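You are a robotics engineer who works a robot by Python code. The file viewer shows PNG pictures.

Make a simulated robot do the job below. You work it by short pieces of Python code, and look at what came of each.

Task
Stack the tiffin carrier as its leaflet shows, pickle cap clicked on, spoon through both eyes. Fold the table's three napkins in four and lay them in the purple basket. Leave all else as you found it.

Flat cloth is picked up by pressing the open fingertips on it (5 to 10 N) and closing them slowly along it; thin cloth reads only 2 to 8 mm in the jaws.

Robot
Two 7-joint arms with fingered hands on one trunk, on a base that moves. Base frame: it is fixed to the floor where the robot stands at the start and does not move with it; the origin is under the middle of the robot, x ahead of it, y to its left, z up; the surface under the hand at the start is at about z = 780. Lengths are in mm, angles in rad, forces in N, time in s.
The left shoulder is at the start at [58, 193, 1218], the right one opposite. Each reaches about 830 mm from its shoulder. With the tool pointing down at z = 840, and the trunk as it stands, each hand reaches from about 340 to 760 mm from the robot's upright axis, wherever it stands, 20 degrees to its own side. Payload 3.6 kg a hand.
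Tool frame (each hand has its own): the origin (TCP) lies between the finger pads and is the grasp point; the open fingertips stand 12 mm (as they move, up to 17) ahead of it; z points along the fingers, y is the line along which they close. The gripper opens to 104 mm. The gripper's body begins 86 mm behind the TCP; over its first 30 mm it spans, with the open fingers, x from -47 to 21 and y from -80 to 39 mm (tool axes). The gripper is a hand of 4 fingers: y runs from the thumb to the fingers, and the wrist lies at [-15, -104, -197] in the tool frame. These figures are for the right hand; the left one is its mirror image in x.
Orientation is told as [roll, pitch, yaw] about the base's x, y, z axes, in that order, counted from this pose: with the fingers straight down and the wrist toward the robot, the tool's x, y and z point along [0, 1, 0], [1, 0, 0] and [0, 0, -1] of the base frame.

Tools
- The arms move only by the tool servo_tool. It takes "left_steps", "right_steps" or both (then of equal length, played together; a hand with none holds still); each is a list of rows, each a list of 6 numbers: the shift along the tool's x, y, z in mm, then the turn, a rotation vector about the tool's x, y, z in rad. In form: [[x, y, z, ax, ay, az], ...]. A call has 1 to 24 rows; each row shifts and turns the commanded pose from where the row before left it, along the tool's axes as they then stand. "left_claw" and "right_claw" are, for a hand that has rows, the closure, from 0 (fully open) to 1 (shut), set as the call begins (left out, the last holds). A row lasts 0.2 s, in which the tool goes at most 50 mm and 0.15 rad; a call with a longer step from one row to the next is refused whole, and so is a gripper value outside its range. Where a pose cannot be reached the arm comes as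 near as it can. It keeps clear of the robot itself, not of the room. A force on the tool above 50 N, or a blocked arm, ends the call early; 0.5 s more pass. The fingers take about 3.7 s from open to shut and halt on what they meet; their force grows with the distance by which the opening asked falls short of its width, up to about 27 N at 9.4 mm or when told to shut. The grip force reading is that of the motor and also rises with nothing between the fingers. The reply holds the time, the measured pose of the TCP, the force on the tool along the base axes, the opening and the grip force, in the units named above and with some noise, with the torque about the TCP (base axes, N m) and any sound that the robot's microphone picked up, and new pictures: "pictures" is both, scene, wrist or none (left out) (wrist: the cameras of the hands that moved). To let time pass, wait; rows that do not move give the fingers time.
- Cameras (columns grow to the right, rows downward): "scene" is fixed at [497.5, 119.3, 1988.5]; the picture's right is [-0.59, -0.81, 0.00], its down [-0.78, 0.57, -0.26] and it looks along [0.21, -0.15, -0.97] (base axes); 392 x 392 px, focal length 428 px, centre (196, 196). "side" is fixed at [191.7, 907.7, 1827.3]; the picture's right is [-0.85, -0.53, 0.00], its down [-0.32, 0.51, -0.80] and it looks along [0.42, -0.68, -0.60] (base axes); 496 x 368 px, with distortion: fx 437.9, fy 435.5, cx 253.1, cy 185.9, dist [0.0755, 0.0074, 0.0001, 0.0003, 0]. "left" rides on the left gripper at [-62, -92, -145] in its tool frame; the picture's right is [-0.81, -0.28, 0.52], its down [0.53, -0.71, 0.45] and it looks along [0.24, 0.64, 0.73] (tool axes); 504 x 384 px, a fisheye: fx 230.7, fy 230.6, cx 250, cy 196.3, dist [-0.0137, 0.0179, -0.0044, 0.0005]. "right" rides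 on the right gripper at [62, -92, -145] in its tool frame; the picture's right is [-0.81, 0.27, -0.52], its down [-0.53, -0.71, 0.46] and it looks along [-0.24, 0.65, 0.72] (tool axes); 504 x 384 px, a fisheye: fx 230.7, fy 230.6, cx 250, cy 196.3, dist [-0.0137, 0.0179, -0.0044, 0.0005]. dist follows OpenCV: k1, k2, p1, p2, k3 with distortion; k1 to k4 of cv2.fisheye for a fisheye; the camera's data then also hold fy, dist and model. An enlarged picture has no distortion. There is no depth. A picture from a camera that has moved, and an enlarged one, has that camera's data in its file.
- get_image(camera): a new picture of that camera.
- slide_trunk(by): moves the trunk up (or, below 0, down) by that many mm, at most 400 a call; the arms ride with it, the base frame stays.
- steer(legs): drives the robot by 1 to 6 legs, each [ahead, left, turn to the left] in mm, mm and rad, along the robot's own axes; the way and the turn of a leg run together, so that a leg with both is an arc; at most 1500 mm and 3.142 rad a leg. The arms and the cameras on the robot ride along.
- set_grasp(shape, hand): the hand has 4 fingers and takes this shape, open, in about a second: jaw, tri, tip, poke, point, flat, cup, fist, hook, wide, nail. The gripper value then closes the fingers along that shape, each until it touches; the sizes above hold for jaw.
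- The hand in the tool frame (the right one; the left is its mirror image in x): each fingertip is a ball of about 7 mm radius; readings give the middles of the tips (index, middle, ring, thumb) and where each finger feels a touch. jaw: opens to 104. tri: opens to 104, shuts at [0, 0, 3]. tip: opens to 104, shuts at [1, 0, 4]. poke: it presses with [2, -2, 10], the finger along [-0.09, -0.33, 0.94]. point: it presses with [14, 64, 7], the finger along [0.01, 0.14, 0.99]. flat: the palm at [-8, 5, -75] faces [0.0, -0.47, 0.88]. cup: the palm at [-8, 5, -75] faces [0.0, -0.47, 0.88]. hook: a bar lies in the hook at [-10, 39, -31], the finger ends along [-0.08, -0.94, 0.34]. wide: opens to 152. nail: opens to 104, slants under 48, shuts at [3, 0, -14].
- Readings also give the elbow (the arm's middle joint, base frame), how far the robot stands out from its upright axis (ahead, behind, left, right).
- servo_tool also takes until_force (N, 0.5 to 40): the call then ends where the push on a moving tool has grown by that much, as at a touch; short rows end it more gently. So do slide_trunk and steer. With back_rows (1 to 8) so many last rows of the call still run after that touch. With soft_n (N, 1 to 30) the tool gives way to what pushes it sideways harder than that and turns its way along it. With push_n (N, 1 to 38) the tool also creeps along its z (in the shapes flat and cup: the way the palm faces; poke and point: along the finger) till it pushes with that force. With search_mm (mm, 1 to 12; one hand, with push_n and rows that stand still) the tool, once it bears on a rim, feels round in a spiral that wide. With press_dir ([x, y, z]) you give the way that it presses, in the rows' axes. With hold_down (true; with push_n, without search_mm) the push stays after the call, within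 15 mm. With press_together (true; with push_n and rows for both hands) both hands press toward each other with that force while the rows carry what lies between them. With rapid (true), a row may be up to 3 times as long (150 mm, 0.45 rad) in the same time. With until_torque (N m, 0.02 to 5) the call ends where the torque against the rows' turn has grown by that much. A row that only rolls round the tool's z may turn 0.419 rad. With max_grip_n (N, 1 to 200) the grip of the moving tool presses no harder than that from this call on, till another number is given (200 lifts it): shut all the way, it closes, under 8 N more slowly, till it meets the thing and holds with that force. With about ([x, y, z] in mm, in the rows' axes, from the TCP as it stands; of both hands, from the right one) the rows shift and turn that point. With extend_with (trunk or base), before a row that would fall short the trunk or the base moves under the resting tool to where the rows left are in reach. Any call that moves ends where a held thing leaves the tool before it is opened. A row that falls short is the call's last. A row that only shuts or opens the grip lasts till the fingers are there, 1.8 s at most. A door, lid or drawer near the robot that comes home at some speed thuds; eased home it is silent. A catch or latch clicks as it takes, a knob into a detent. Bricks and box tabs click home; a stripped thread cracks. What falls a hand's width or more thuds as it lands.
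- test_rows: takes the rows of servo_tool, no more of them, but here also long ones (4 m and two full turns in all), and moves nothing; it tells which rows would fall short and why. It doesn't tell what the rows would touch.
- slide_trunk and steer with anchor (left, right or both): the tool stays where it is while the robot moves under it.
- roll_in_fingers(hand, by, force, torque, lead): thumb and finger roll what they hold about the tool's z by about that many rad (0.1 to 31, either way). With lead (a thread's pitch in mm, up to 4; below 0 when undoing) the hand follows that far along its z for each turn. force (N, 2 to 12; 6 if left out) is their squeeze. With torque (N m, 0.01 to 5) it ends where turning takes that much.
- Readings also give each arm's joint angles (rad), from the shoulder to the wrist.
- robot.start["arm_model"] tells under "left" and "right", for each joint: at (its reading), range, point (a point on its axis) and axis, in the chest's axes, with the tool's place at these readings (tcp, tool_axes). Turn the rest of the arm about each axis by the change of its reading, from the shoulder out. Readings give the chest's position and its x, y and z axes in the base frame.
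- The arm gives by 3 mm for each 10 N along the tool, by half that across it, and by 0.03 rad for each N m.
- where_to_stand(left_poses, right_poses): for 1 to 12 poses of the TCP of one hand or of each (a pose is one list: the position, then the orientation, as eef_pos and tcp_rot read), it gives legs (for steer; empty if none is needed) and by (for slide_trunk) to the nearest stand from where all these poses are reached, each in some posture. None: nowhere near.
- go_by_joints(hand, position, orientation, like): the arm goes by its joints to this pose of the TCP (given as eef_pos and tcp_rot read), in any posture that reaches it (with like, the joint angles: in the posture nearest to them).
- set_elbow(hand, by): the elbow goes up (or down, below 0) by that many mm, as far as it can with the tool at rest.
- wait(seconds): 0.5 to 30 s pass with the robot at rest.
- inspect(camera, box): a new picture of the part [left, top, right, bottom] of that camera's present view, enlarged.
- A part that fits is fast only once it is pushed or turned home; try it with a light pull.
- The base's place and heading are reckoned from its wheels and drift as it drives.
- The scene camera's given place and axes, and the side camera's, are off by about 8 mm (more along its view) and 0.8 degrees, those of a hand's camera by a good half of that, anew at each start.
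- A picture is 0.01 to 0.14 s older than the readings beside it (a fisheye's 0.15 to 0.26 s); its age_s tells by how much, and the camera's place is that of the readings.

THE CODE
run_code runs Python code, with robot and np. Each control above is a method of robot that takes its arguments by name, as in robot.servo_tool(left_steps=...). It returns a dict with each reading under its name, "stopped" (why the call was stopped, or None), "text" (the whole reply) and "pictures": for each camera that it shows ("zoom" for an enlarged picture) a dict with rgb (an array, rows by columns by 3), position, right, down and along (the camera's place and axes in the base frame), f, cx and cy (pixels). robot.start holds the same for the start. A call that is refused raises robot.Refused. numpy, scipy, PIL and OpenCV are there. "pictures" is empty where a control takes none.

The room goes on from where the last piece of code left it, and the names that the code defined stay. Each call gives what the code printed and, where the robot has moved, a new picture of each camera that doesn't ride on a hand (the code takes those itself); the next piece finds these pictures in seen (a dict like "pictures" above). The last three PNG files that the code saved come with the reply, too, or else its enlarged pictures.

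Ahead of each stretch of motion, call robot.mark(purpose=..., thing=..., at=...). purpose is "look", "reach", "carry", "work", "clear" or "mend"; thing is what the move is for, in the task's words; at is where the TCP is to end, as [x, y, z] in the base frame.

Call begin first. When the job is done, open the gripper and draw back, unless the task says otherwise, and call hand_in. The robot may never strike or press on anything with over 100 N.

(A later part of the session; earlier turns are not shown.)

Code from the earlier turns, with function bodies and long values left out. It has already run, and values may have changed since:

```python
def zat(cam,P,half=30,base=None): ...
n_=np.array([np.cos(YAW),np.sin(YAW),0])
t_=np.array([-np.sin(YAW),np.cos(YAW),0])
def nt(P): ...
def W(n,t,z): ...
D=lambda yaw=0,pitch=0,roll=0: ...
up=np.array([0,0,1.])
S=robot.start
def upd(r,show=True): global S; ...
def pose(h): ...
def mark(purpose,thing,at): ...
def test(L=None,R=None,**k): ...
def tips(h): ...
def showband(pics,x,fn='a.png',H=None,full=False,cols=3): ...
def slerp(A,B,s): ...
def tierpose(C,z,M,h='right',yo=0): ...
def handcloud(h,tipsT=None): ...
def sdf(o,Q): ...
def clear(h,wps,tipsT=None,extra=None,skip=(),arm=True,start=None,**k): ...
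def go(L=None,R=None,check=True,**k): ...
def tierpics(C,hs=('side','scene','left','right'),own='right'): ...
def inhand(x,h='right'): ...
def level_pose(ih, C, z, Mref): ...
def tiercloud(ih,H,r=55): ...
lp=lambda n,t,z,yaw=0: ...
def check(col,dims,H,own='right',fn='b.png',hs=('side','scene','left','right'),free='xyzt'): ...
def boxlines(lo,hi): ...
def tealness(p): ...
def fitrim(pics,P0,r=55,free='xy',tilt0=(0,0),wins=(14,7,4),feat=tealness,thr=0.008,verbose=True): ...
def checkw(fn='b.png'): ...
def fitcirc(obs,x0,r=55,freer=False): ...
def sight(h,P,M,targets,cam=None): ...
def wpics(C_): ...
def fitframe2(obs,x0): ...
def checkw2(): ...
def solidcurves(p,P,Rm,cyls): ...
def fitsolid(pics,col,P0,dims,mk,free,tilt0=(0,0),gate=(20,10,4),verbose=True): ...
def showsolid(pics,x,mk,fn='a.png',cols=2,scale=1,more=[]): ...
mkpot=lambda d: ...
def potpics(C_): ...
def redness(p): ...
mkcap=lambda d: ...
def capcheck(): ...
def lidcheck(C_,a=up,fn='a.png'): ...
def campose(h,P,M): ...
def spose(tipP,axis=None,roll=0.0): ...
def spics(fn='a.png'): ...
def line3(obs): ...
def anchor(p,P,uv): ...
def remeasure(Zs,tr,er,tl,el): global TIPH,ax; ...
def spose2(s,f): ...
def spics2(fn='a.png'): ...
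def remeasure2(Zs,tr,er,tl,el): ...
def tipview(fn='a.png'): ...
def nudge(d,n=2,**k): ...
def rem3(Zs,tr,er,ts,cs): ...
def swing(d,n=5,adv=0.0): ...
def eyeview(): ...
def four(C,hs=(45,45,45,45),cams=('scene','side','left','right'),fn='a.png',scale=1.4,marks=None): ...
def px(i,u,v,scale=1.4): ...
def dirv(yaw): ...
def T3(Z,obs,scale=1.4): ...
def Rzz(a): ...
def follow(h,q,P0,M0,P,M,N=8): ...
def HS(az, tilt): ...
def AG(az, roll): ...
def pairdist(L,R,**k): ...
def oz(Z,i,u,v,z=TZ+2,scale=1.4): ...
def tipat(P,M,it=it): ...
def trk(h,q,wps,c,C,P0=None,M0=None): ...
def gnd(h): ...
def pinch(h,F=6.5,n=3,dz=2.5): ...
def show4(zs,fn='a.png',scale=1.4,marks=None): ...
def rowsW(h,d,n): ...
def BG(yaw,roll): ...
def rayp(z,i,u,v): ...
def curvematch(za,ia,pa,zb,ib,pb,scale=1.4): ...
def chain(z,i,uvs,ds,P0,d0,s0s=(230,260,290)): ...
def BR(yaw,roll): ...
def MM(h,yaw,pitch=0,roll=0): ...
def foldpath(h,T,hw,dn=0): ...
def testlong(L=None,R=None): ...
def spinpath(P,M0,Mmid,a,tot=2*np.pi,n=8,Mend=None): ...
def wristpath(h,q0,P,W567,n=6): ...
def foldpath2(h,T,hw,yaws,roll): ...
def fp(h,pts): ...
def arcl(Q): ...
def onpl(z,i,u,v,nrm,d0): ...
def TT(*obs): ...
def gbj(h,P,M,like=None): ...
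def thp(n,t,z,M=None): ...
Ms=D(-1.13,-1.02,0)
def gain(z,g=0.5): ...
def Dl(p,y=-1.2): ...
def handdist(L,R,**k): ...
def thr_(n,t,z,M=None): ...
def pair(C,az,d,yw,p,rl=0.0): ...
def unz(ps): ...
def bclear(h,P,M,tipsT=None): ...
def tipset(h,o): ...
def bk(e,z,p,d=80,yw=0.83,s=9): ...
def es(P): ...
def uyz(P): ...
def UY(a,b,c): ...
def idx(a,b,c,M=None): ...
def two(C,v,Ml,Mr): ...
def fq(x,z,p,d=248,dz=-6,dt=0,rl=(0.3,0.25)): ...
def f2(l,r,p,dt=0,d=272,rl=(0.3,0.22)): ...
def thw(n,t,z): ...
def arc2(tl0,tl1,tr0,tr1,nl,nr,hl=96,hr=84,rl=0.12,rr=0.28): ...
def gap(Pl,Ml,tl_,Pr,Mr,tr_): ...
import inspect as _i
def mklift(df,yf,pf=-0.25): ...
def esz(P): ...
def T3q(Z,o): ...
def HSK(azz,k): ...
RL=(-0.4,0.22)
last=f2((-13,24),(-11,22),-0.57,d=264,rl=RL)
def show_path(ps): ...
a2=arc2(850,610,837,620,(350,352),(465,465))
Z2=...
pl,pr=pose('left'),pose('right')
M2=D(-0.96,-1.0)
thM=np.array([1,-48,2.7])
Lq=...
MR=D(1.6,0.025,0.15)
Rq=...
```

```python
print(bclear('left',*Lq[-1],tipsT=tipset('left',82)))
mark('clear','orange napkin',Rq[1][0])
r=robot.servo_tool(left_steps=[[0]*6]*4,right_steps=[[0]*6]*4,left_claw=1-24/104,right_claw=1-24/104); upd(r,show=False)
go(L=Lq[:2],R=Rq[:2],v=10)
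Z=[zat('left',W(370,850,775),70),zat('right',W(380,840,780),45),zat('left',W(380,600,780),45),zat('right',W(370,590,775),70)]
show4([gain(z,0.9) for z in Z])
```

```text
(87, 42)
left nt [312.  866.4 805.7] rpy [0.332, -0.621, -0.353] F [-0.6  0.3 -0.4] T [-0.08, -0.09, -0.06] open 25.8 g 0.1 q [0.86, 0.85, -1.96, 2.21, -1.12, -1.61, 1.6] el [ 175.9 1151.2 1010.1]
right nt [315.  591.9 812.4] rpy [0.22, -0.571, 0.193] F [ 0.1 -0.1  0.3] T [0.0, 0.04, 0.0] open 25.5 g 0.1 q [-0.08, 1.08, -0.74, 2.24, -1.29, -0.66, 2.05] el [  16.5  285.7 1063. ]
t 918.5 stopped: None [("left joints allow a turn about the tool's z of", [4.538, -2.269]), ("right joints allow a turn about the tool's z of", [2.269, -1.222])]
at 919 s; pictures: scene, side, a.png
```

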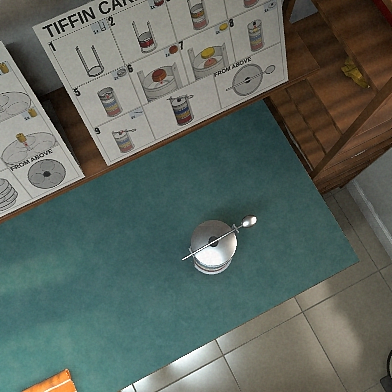

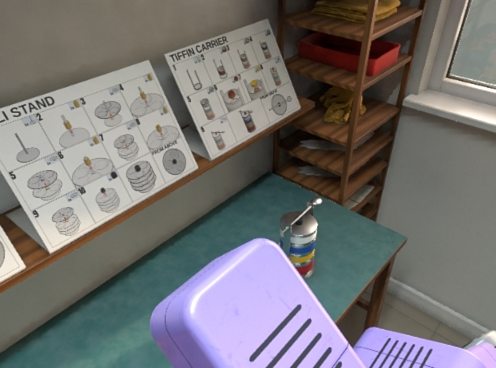

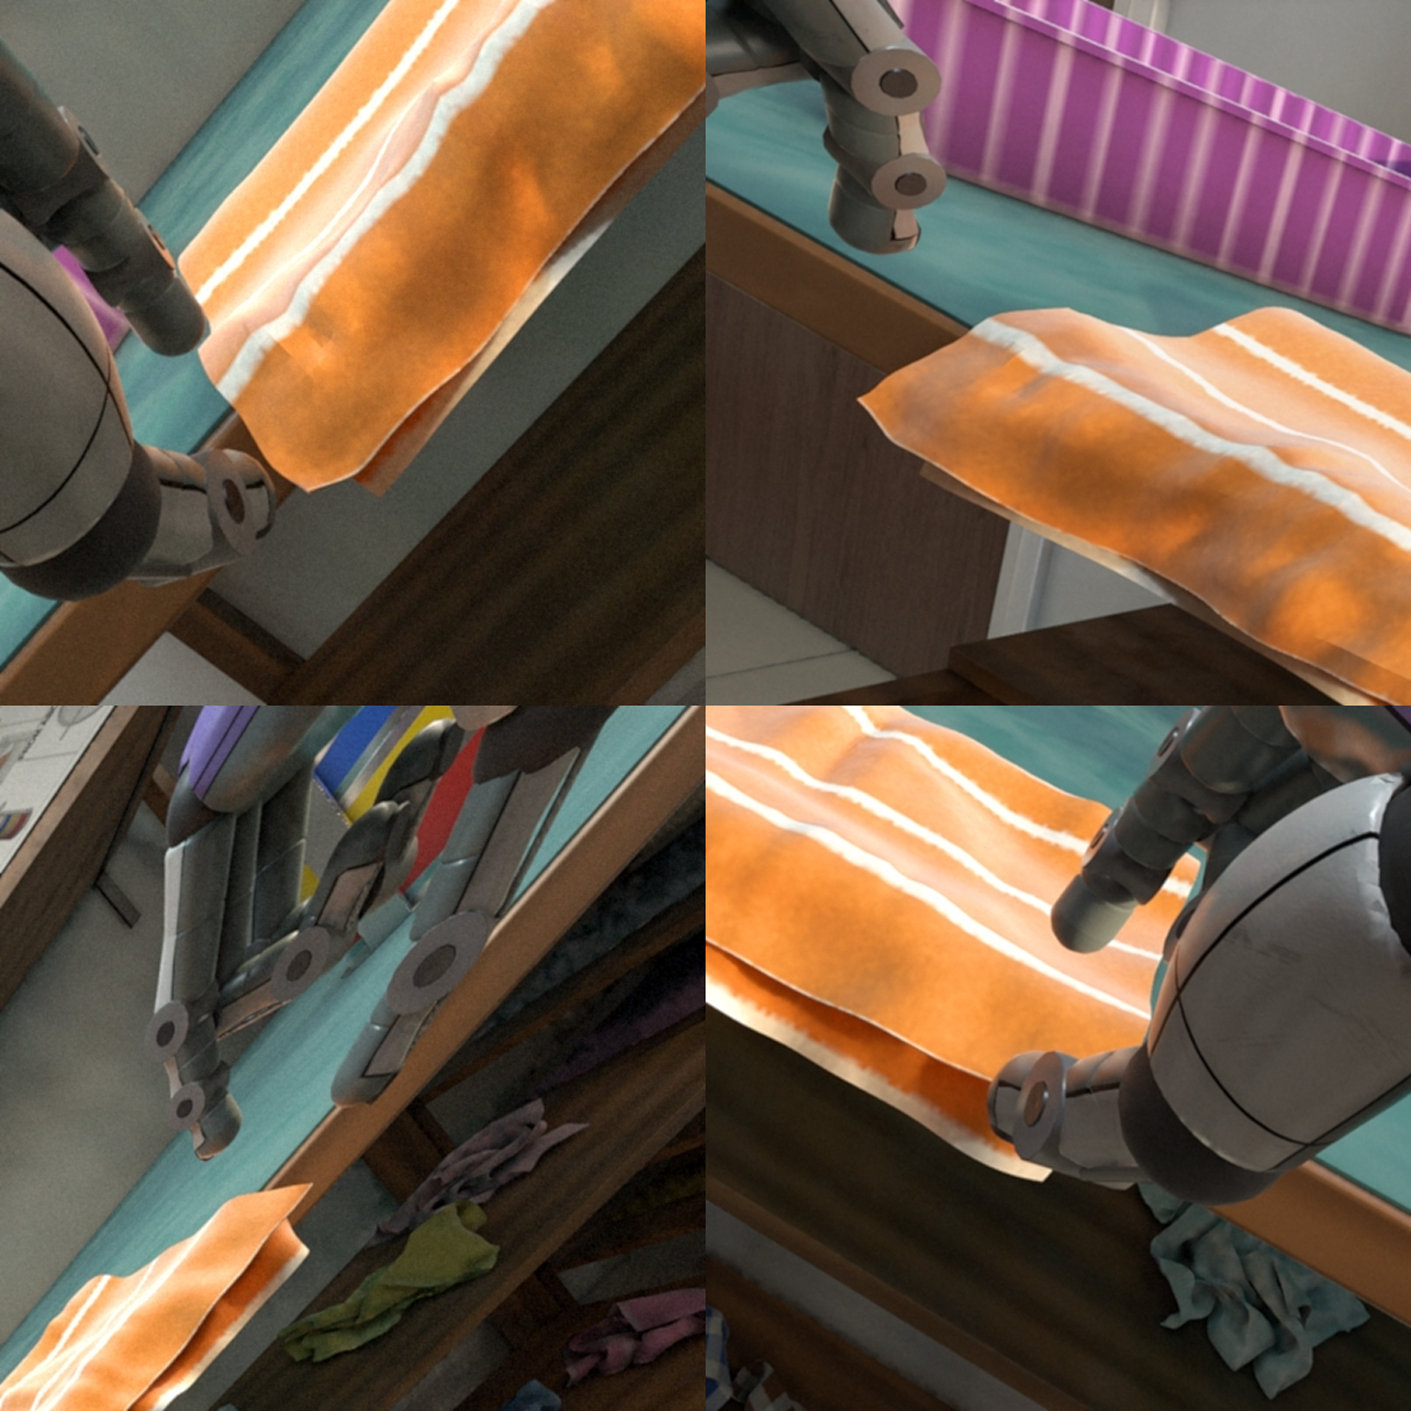

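```python
T3(Z,{0:(308,490),1:(858,399)})
T3(Z,{0:(380,496),1:(920,477)})
T3(Z,{0:(222,393),1:(980,325)})
T3(Z,{0:(200,298),1:(1218,327)})
T3(Z,{2:(310,1252),3:(1045,1181)})
T3(Z,{2:(108,1277),3:(1192,885)})
for n0 in (325,335,345): print(nt(onpl(Z[2],2,312,1185,n_,float(W(n0,0,0)@n_))))
```

```text
[338.9 875.  763.4] [0.7, 0.7]
[351.7 869.2 743.8] [1.0, 1.0]
[365.9 876.9 784.7] [0.8, 0.8]
[441.9 877.3 789.4] [0.4, 0.4]
[355.5 574.8 744.2] [0.1, 0.1]
[454.5 571.  796.5] [0.9, 0.9]
[325.  591.6 777.6]
[335.  580.2 773.8]
[345.  568.7 770.1]
at 919 s; pictures: none, as the robot has not moved
```

```python
Lq2=[(W(308,905,812),slerp(pl[1],M2,0.5)),(W(335,928,800),slerp(pl[1],M2,0.85)),(W(360,935,738)-M2@thM,M2)]
mark('reach','orange napkin',Rq[-1][0])
go(L=Lq2,R=Rq[2:],v=22,lc=1-82/104,rc=1-35/104)
Z=[zat('left',W(465,850,785),45),zat('right',W(465,850,785),70),zat('left',W(355,860,765),60),zat('right',W(360,860,770),60)]
show4([gain(z,0.9) for z in Z])
```

```text
left nt [372.8 914.3 779.8] rpy [-0.003, -1.0, -0.962] F [ 0.3  0.9 -0.5] T [-0.1, -0.03, -0.15] open 81.2 g 0.0 q [1.38, 0.9, -2.44, 1.44, -2.0, -1.37, 3.01] el [ 246.5 1165.9 1080. ]
right nt [463.5 816.2 850.3] rpy [0.15, 0.028, 1.605] F [0.2 0.1 0.4] T [-0.04, 0.01, 0.0] open 34.5 g 0.0 q [1.66, 0.31, -1.64, 1.38, 1.8, -0.9, -0.67] el [ 366.7  478.2 1117. ]
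t 922.2 stopped: None [("left joints allow a turn about the tool's z of", [1.396, 0.0]), ("right joints allow a turn about the tool's z of", [3.142, -1.047])]
at 922 s; pictures: scene, side, a.png
```

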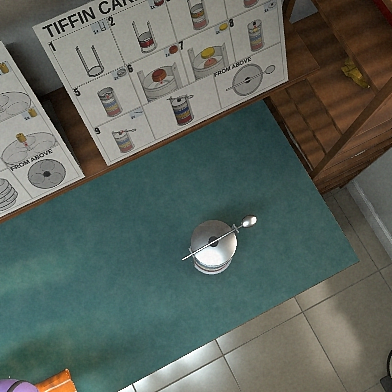

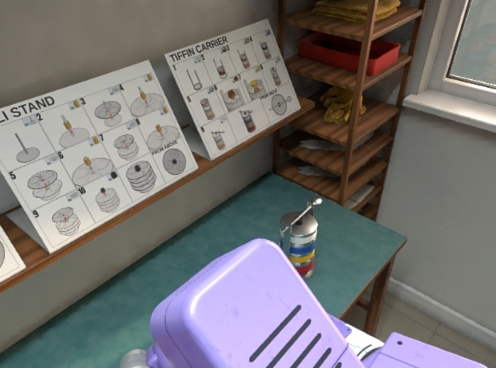

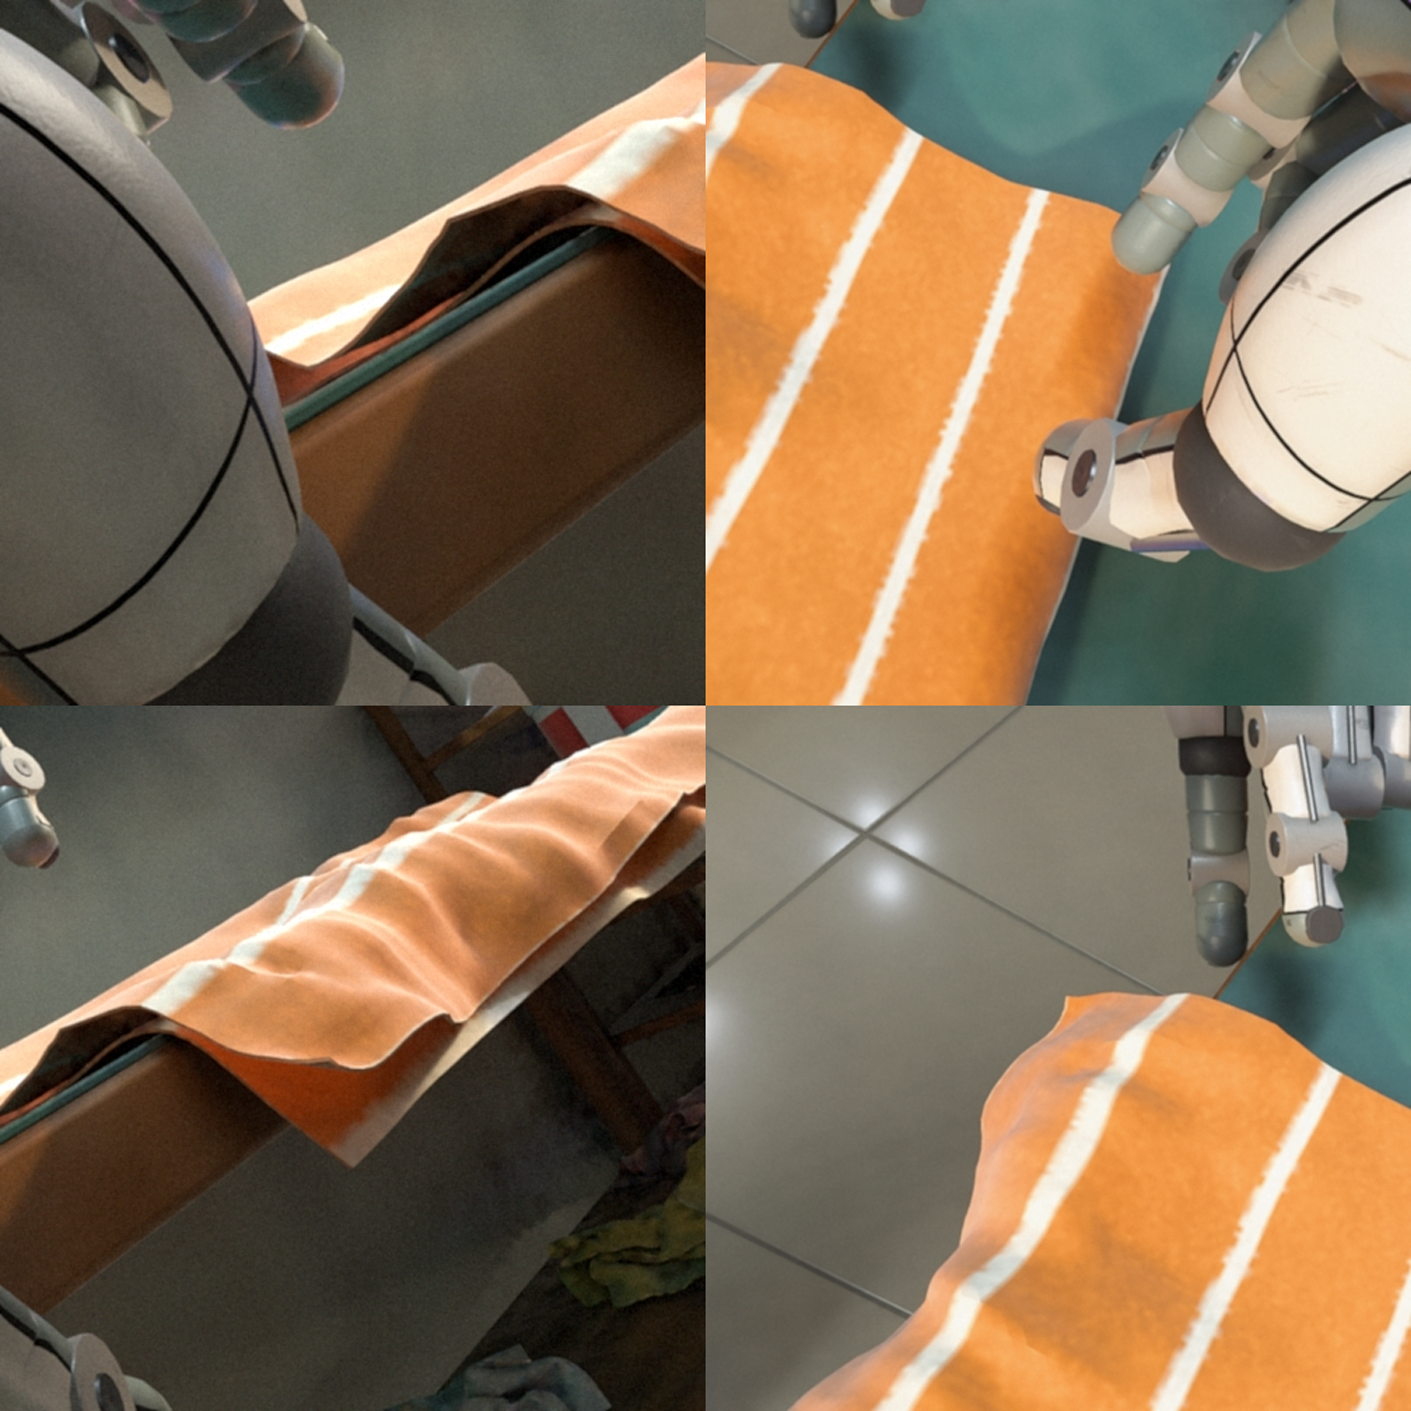

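```python
for u_,v_ in [(1160,280),(1120,410),(1075,550),(1030,700)]: print(nt(oz(Z,1,u_,v_,787)))
print(nt(oz(Z,1,1040,190,789)),nt(oz(Z,1,1110,208,795)),nt(oz(Z,1,955,420,795)))
tl=849
wp=[(363,tl+50,735),(368,tl+20,733),(368,tl,734),(363,tl,742),(357,tl,750),(352,tl,759),(349,tl,769)]
Ls=[(W(*p)-M2@thM,M2) for p in wp]
test(L=Ls); clear('left',Ls,tipsT=tipset('left',82))
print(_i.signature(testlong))
```

```text
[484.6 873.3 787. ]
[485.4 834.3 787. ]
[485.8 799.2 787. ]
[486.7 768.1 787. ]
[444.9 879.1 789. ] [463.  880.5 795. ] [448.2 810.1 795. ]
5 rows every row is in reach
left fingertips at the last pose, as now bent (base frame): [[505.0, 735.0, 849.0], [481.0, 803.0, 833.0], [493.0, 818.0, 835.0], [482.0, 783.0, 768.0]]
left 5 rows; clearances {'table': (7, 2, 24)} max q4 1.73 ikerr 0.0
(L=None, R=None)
at 922 s; pictures: scene, side
```

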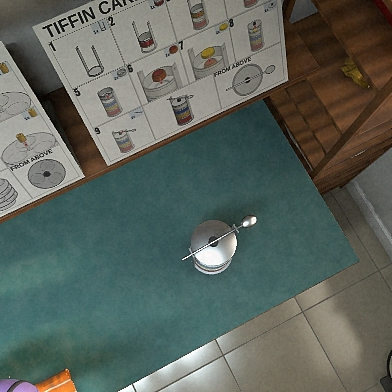

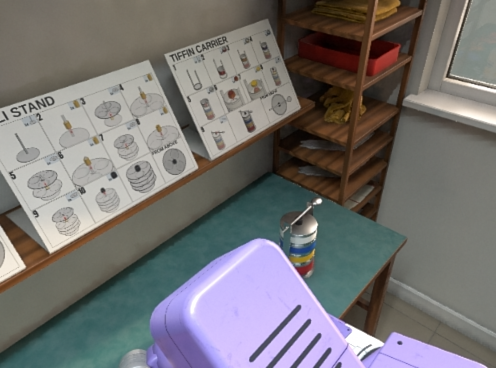

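```python
Pc=W(467,839,795)
handdist(Ls,[(Pc,MR)]*len(Ls))
mark('reach','orange napkin',Pc)
go(R=[(W(467,838,820),MR),(Pc,MR)],v=14)
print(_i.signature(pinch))
pinch('right')
print(S['right_fingertips'],S['right_grasp_force'])
Z=[zat('left',W(465,850,785),45),zat('right',W(465,845,785),70)]
show4([gain(z,0.9) for z in Z])
```

```text
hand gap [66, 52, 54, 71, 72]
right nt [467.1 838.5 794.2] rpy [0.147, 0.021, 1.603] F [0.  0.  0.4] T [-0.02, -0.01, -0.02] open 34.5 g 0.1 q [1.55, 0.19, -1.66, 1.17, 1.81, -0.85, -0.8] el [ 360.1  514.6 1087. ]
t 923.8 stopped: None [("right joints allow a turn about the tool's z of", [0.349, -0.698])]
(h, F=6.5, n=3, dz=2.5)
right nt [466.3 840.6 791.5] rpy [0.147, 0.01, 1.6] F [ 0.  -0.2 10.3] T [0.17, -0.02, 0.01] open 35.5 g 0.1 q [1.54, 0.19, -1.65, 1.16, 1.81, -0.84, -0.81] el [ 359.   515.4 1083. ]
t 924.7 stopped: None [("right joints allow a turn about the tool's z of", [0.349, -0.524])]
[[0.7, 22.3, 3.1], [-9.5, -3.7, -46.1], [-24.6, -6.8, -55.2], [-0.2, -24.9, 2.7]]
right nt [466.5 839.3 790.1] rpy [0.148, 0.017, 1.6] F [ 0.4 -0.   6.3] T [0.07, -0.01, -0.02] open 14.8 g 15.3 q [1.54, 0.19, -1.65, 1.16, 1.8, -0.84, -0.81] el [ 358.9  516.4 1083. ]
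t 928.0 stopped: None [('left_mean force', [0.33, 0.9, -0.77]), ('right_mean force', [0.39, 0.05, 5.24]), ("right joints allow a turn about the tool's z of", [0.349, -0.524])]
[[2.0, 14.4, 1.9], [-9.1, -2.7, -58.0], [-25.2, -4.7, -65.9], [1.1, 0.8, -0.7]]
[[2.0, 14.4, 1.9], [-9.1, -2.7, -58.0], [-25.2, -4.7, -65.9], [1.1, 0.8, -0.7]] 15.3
at 928 s; pictures: scene, side, a.png
```

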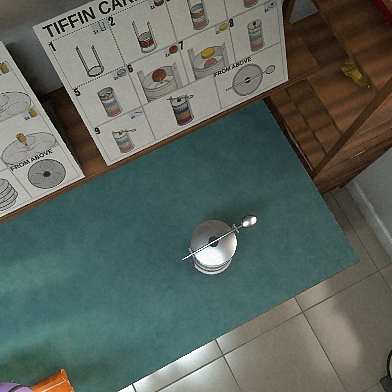

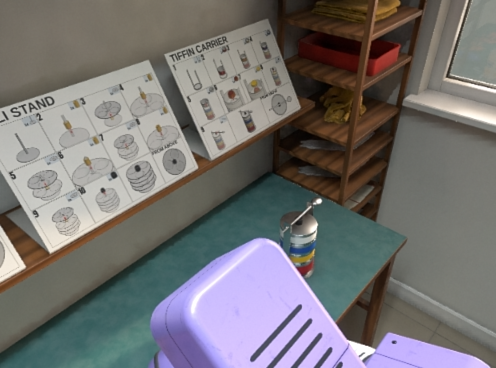

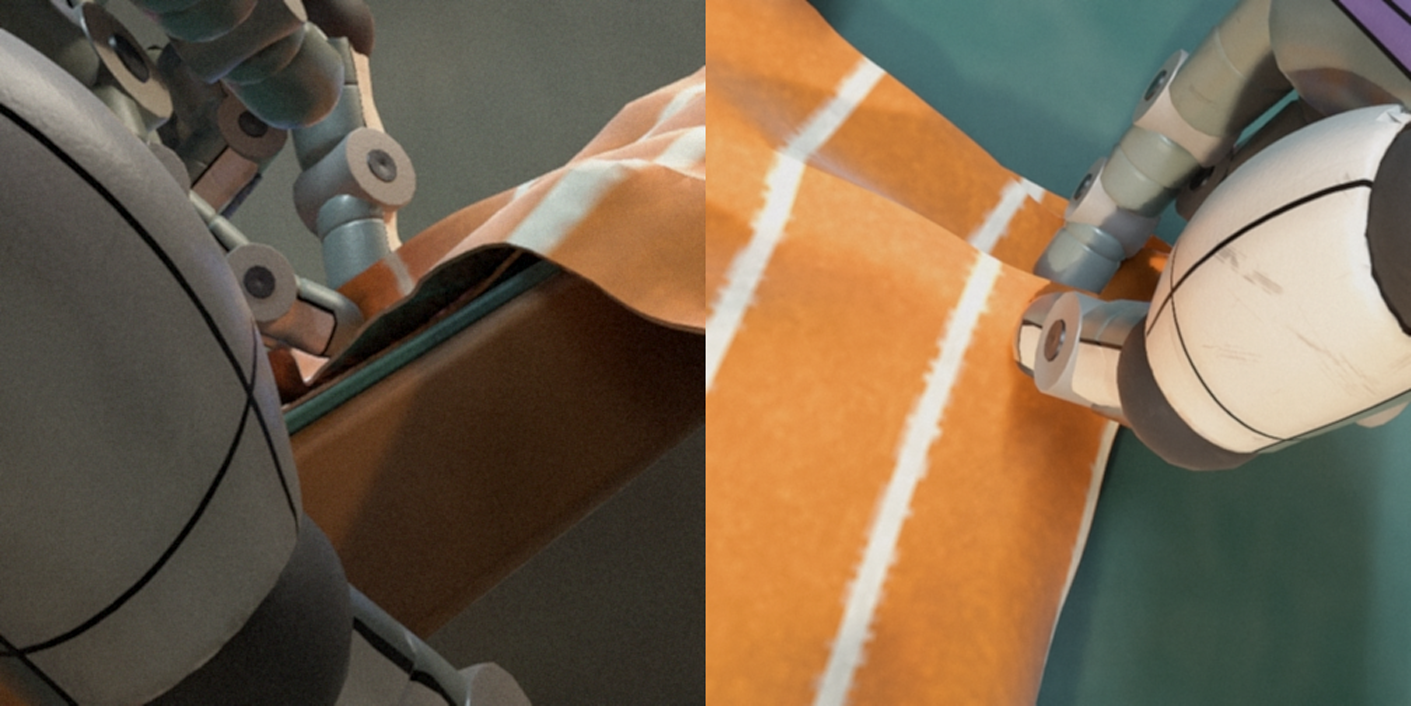

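```python
Z=[zat('left',W(355,860,765),60),zat('right',W(380,850,775),60),zat('scene',W(450,590,785),30),zat('right',W(420,760,785),110)]
show4([gain(z,0.9) for z in Z])
```

```text
at 928 s; pictures: a.png
```

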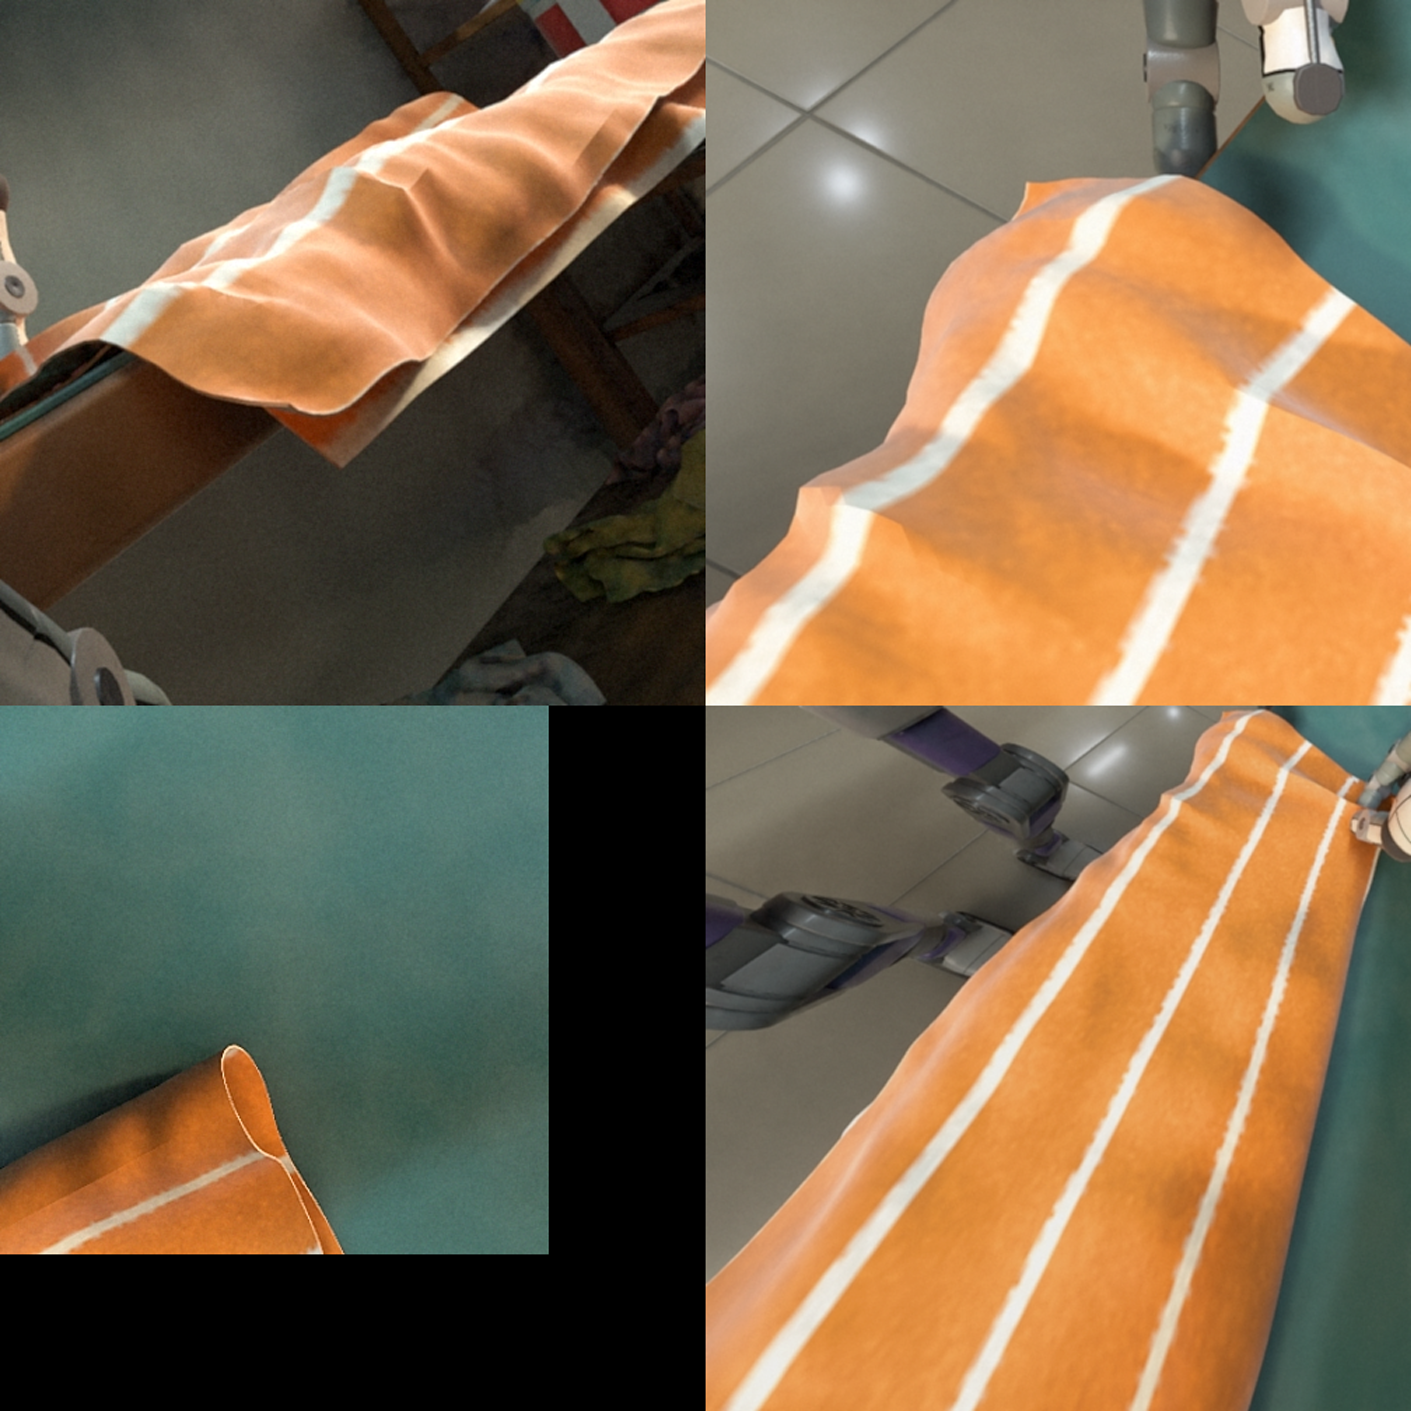

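```python
ct=T3(Z,{0:(293,407),1:(1028,183)})
T3(Z,{0:(115,343),1:(1170,177)})
for t0 in (869,875,882): print(nt(onpl(Z[0],0,342,468,t_,float(W(0,t0,0)@t_))))
print(nt(oz(Z,2,290,1165,780)),nt(oz(Z,2,340,1250,780)),nt(oz(Z,2,232,1048,790)))
print(nt(oz(Z,1,1345,297,784)))
```

```text
[343.2 887.3 758.9] [0.0, 0.0]
[371.1 887.5 781.8] [0.1, 0.1]
[357.7 869.  743. ]
[352.3 875.  744.5]
[346.1 882.  746.1]
[452.5 587.2 780. ] [425.2 583.2 780. ] [488.9 586.7 790. ]
[411.4 880.5 784. ]
at 928 s; pictures: none, as the robot has not moved
```

```python
tl=855
wp=[(363,tl+50,734),(368,tl+20,732),(368,tl,733),(363,tl,741),(357,tl,749),(352,tl,758),(349,tl,768)]
Ls=[(W(*p)-M2@thM,M2) for p in wp]
mark('reach','orange napkin',Ls[-1][0])
go(L=Ls,v=11)
Z=[zat('left',W(345,855,775),60),zat('right',W(350,855,775),50)]
show4([gain(z,0.9) for z in Z])
print([nt(p) for p in tips('left')])
```

```text
left nt [362.2 835.4 809.7] rpy [-0.002, -1.0, -0.954] F [ 0.2  1.  -0.7] T [-0.14, -0.03, -0.16] open 81.2 g 0.0 q [1.31, 0.93, -2.24, 1.72, -1.97, -1.12, 2.8] el [ 236.7 1170.5 1077. ]
t 931.1 stopped: None [("left joints allow a turn about the tool's z of", [1.571, -3.84])]
[array([379.3, 811.5, 847.5]), array([344.2, 874.9, 831.6]), array([353.3, 891.5, 834.2]), array([348.3, 855.5, 766.8])]
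at 931 s; pictures: scene, side, a.png
```

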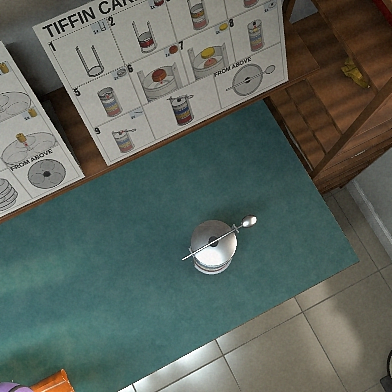

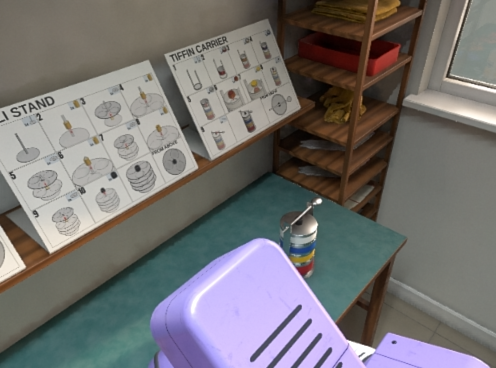

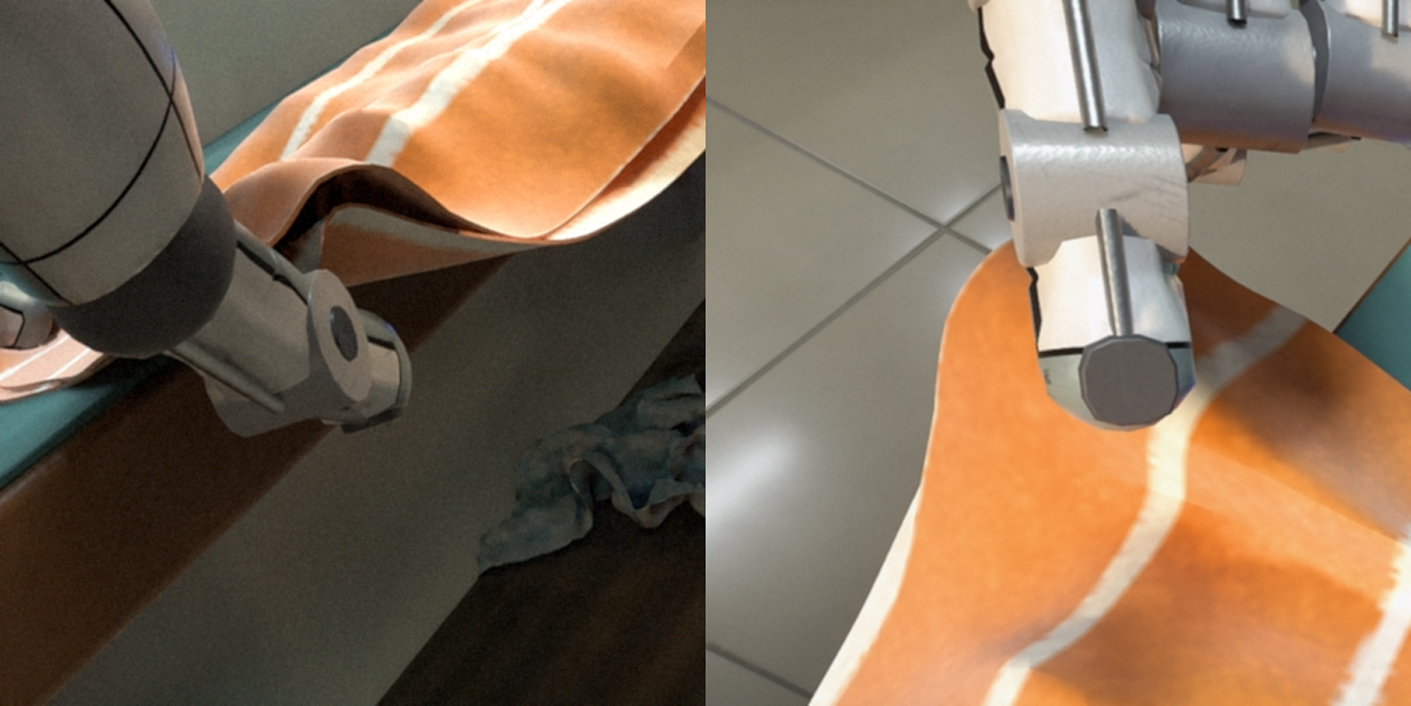

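```python
o=curvematch(Z[0],0,[(330,172),(380,168),(430,195),(480,228),(540,238),(600,190)],Z[1],1,[(1005,243),(965,280),(943,330),(935,420),(918,490),(905,570),(870,640)])
o=curvematch(Z[0],0,[(560,243),(620,220),(690,165)],Z[1],1,[(918,490),(880,570),(845,640),(812,700)])
print(nt(oz(Z,1,1295,318,787)))
```

```text
(330, 172) -> (995, 252) [332. 854. 793.] 0.0
(380, 168) -> (957, 297) [331. 846. 789.] 0.0
(430, 195) -> (940, 364) [333. 839. 781.] 0.0
(480, 228) -> (929, 447) [336. 831. 772.] 0.0
(540, 238) -> (900, 580) [343. 815. 762.] 0.0
(600, 190) -> (870, 640) [343. 802. 761.] 4.1
(560, 243) -> (879, 572) [339. 815. 760.] 0.0
(620, 220) -> (812, 700) [343. 796. 754.] 0.2
(690, 165) -> (812, 700) [337. 791. 756.] 8.0
[370.  874.7 787. ]
at 931 s; pictures: none, as the robot has not moved
```

```python
mark('reach','orange napkin',W(350,851,781))
go(L=[(W(350,851,781),M2)],lc=1.0,N=14,hold=5,ease=False,max_grip_n=15)
print(S['left_fingertips'],S['right_fingertips'])
Z=[zat('left',W(345,855,780),55),zat('right',W(350,855,780),45)]
show4([gain(z,0.9) for z in Z])
print([nt(p) for p in tips('left')],[nt(p) for p in tips('right')])
```

```text
left nt [349.4 851.4 781.6] rpy [-0.002, -1.0, -0.962] F [ 0.2  0.9 -0.7] T [-0.14, -0.04, -0.14] open 0.0 g 15.5 q [1.25, 0.9, -2.26, 1.59, -2.02, -1.21, 2.85] el [ 232.8 1162.9 1062. ]
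t 935.4 stopped: None [('left_mean force', [0.44, 0.89, -0.69]), ('right_mean force', [0.22, 0.01, 6.35]), ("left joints allow a turn about the tool's z of", [1.571, -0.524])]
[[-1.4, 4.5, 4.4], [8.3, -3.0, -52.7], [25.2, -6.8, -61.0], [1.3, -9.5, 4.3]] [[2.0, 14.4, 1.9], [-9.1, -2.7, -58.0], [-24.6, -4.5, -65.7], [1.1, 0.8, -0.7]]
[array([351.7, 845.5, 783. ]), array([330. , 893.9, 807.6]), array([338.7, 910.9, 808.8]), array([349.6, 853.3, 771.3])] [array([463.8, 853.6, 788.3]), array([484.1, 838.1, 846.2]), array([500.6, 836.9, 851.5]), array([465.5, 840.1, 791. ])]
at 935 s; pictures: scene, side, a.png
```

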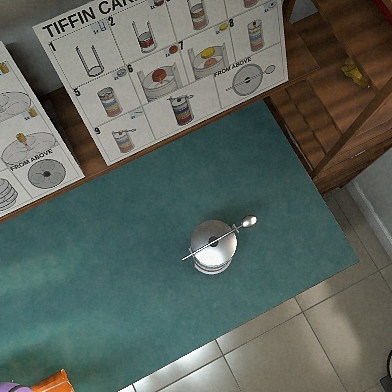

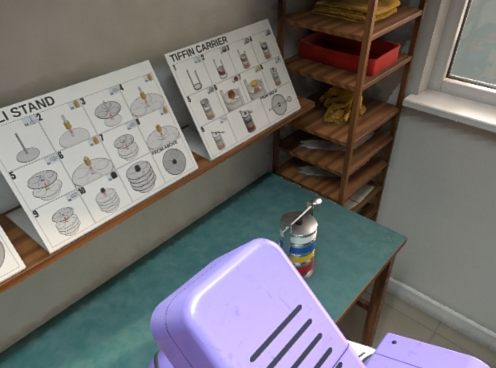

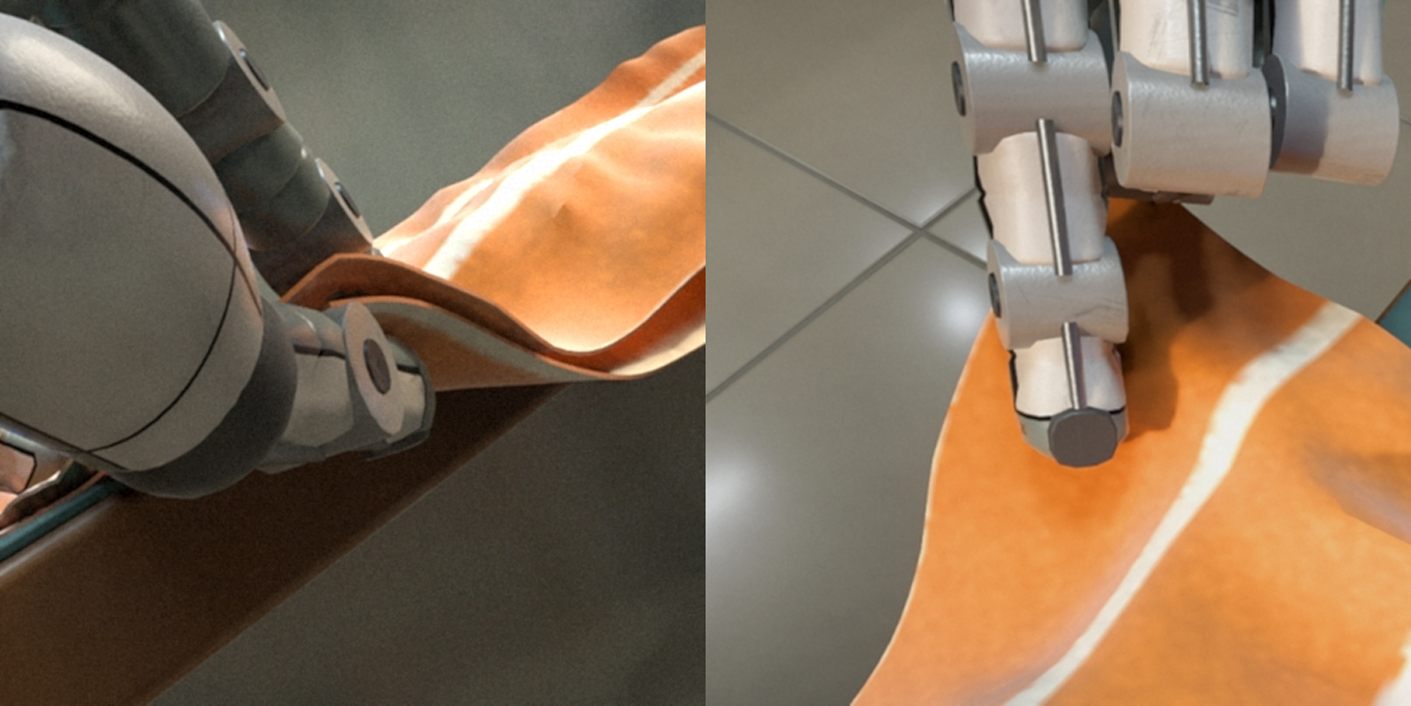

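```python
Lq,Rq=arc2(851,617,839,621,(350,353),(466,466))
pl,pr=pose('left'),pose('right')
Lq=[(pl[0]+up*12,pl[1])]+list(Lq); Rq=[(pr[0]+up*12,pr[1])]+list(Rq)
pairdist(Lq,Rq); handdist(Lq,Rq); test(L=Lq,R=Rq); clear('left',Lq); clear('right',Rq)
```

```text
[117, 117, 117, 117, 118, 117, 116, 116, 115, 114, 114, 113, 113, 113]
hand gap [85, 83, 81, 80, 79, 78, 78, 78, 77, 76, 71, 67, 63, 62]
14 rows every row is in reach
left fingertips at the last pose, as now bent (base frame): [[449.0, 550.0, 799.0], [453.0, 539.0, 857.0], [469.0, 541.0, 868.0], [448.0, 562.0, 805.0]]
right fingertips at the last pose, as now bent (base frame): [[558.0, 552.0, 809.0], [579.0, 509.0, 851.0], [596.0, 504.0, 853.0], [558.0, 539.0, 805.0]]
left 14 rows; clearances {'table': (13, 0, 24)} max q4 2.37 ikerr 0.0
right 9 rows; clearances {'table': (14, 0, 0)} max q4 1.36 ikerr 0.0
at 935 s; pictures: scene, side
```

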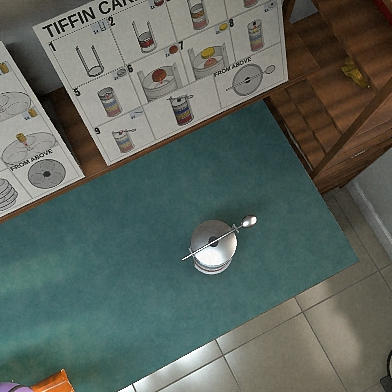

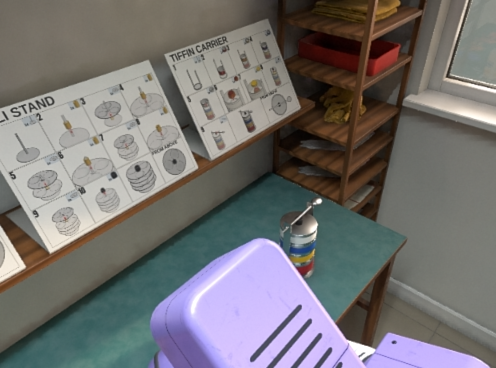

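```python
mark('work','orange napkin',Rq[-1][0])
Lq1=Lq[:-1]+[(W(353,622,816),Lq[-1][1])]; Rq1=Rq[:-1]+[(W(466,627,815),Rq[-1][1])]
go(L=Lq1,R=Rq1,v=13)
print(S['left_fingertips'],S['right_fingertips'])
Z=[zat('left',W(370,650,785),110),zat('right',W(420,640,785),110),zat('scene',W(450,610,785),30),zat('right',W(400,585,780),70)]
show4([gain(z,0.9) for z in Z])
```

```text
left nt [353.4 622.1 815.6] rpy [0.12, 0.353, -1.198] F [-0.8 -0.7  0.5] T [0.05, -0.15, 0.01] open 0.0 g 15.0 q [1.89, -0.04, -2.09, 1.75, 1.05, -0.94, 0.78] el [ 391.9  893.6 1176. ]
right nt [465.2 626.5 813.2] rpy [0.279, -0.448, 1.6] F [-0.1  0.1  0.5] T [-0.08, -0.01, -0.02] open 14.5 g 14.8 q [1.29, 0.64, -1.26, 1.01, 2.35, -1.33, -1.61] el [ 287.9  383.3 1054. ]
t 941.9 stopped: None [("left joints allow a turn about the tool's z of", [1.745, -1.571]), ("right joints allow a turn about the tool's z of", [1.047, -0.698])]
[[-1.4, 4.5, 4.4], [8.4, -2.3, -58.5], [25.6, -4.3, -65.9], [1.3, -9.5, 4.3]] [[2.0, 14.4, 1.9], [-9.1, -2.7, -58.0], [-24.6, -4.5, -65.7], [1.1, 0.8, -0.7]]
at 942 s; pictures: scene, side, a.png
```

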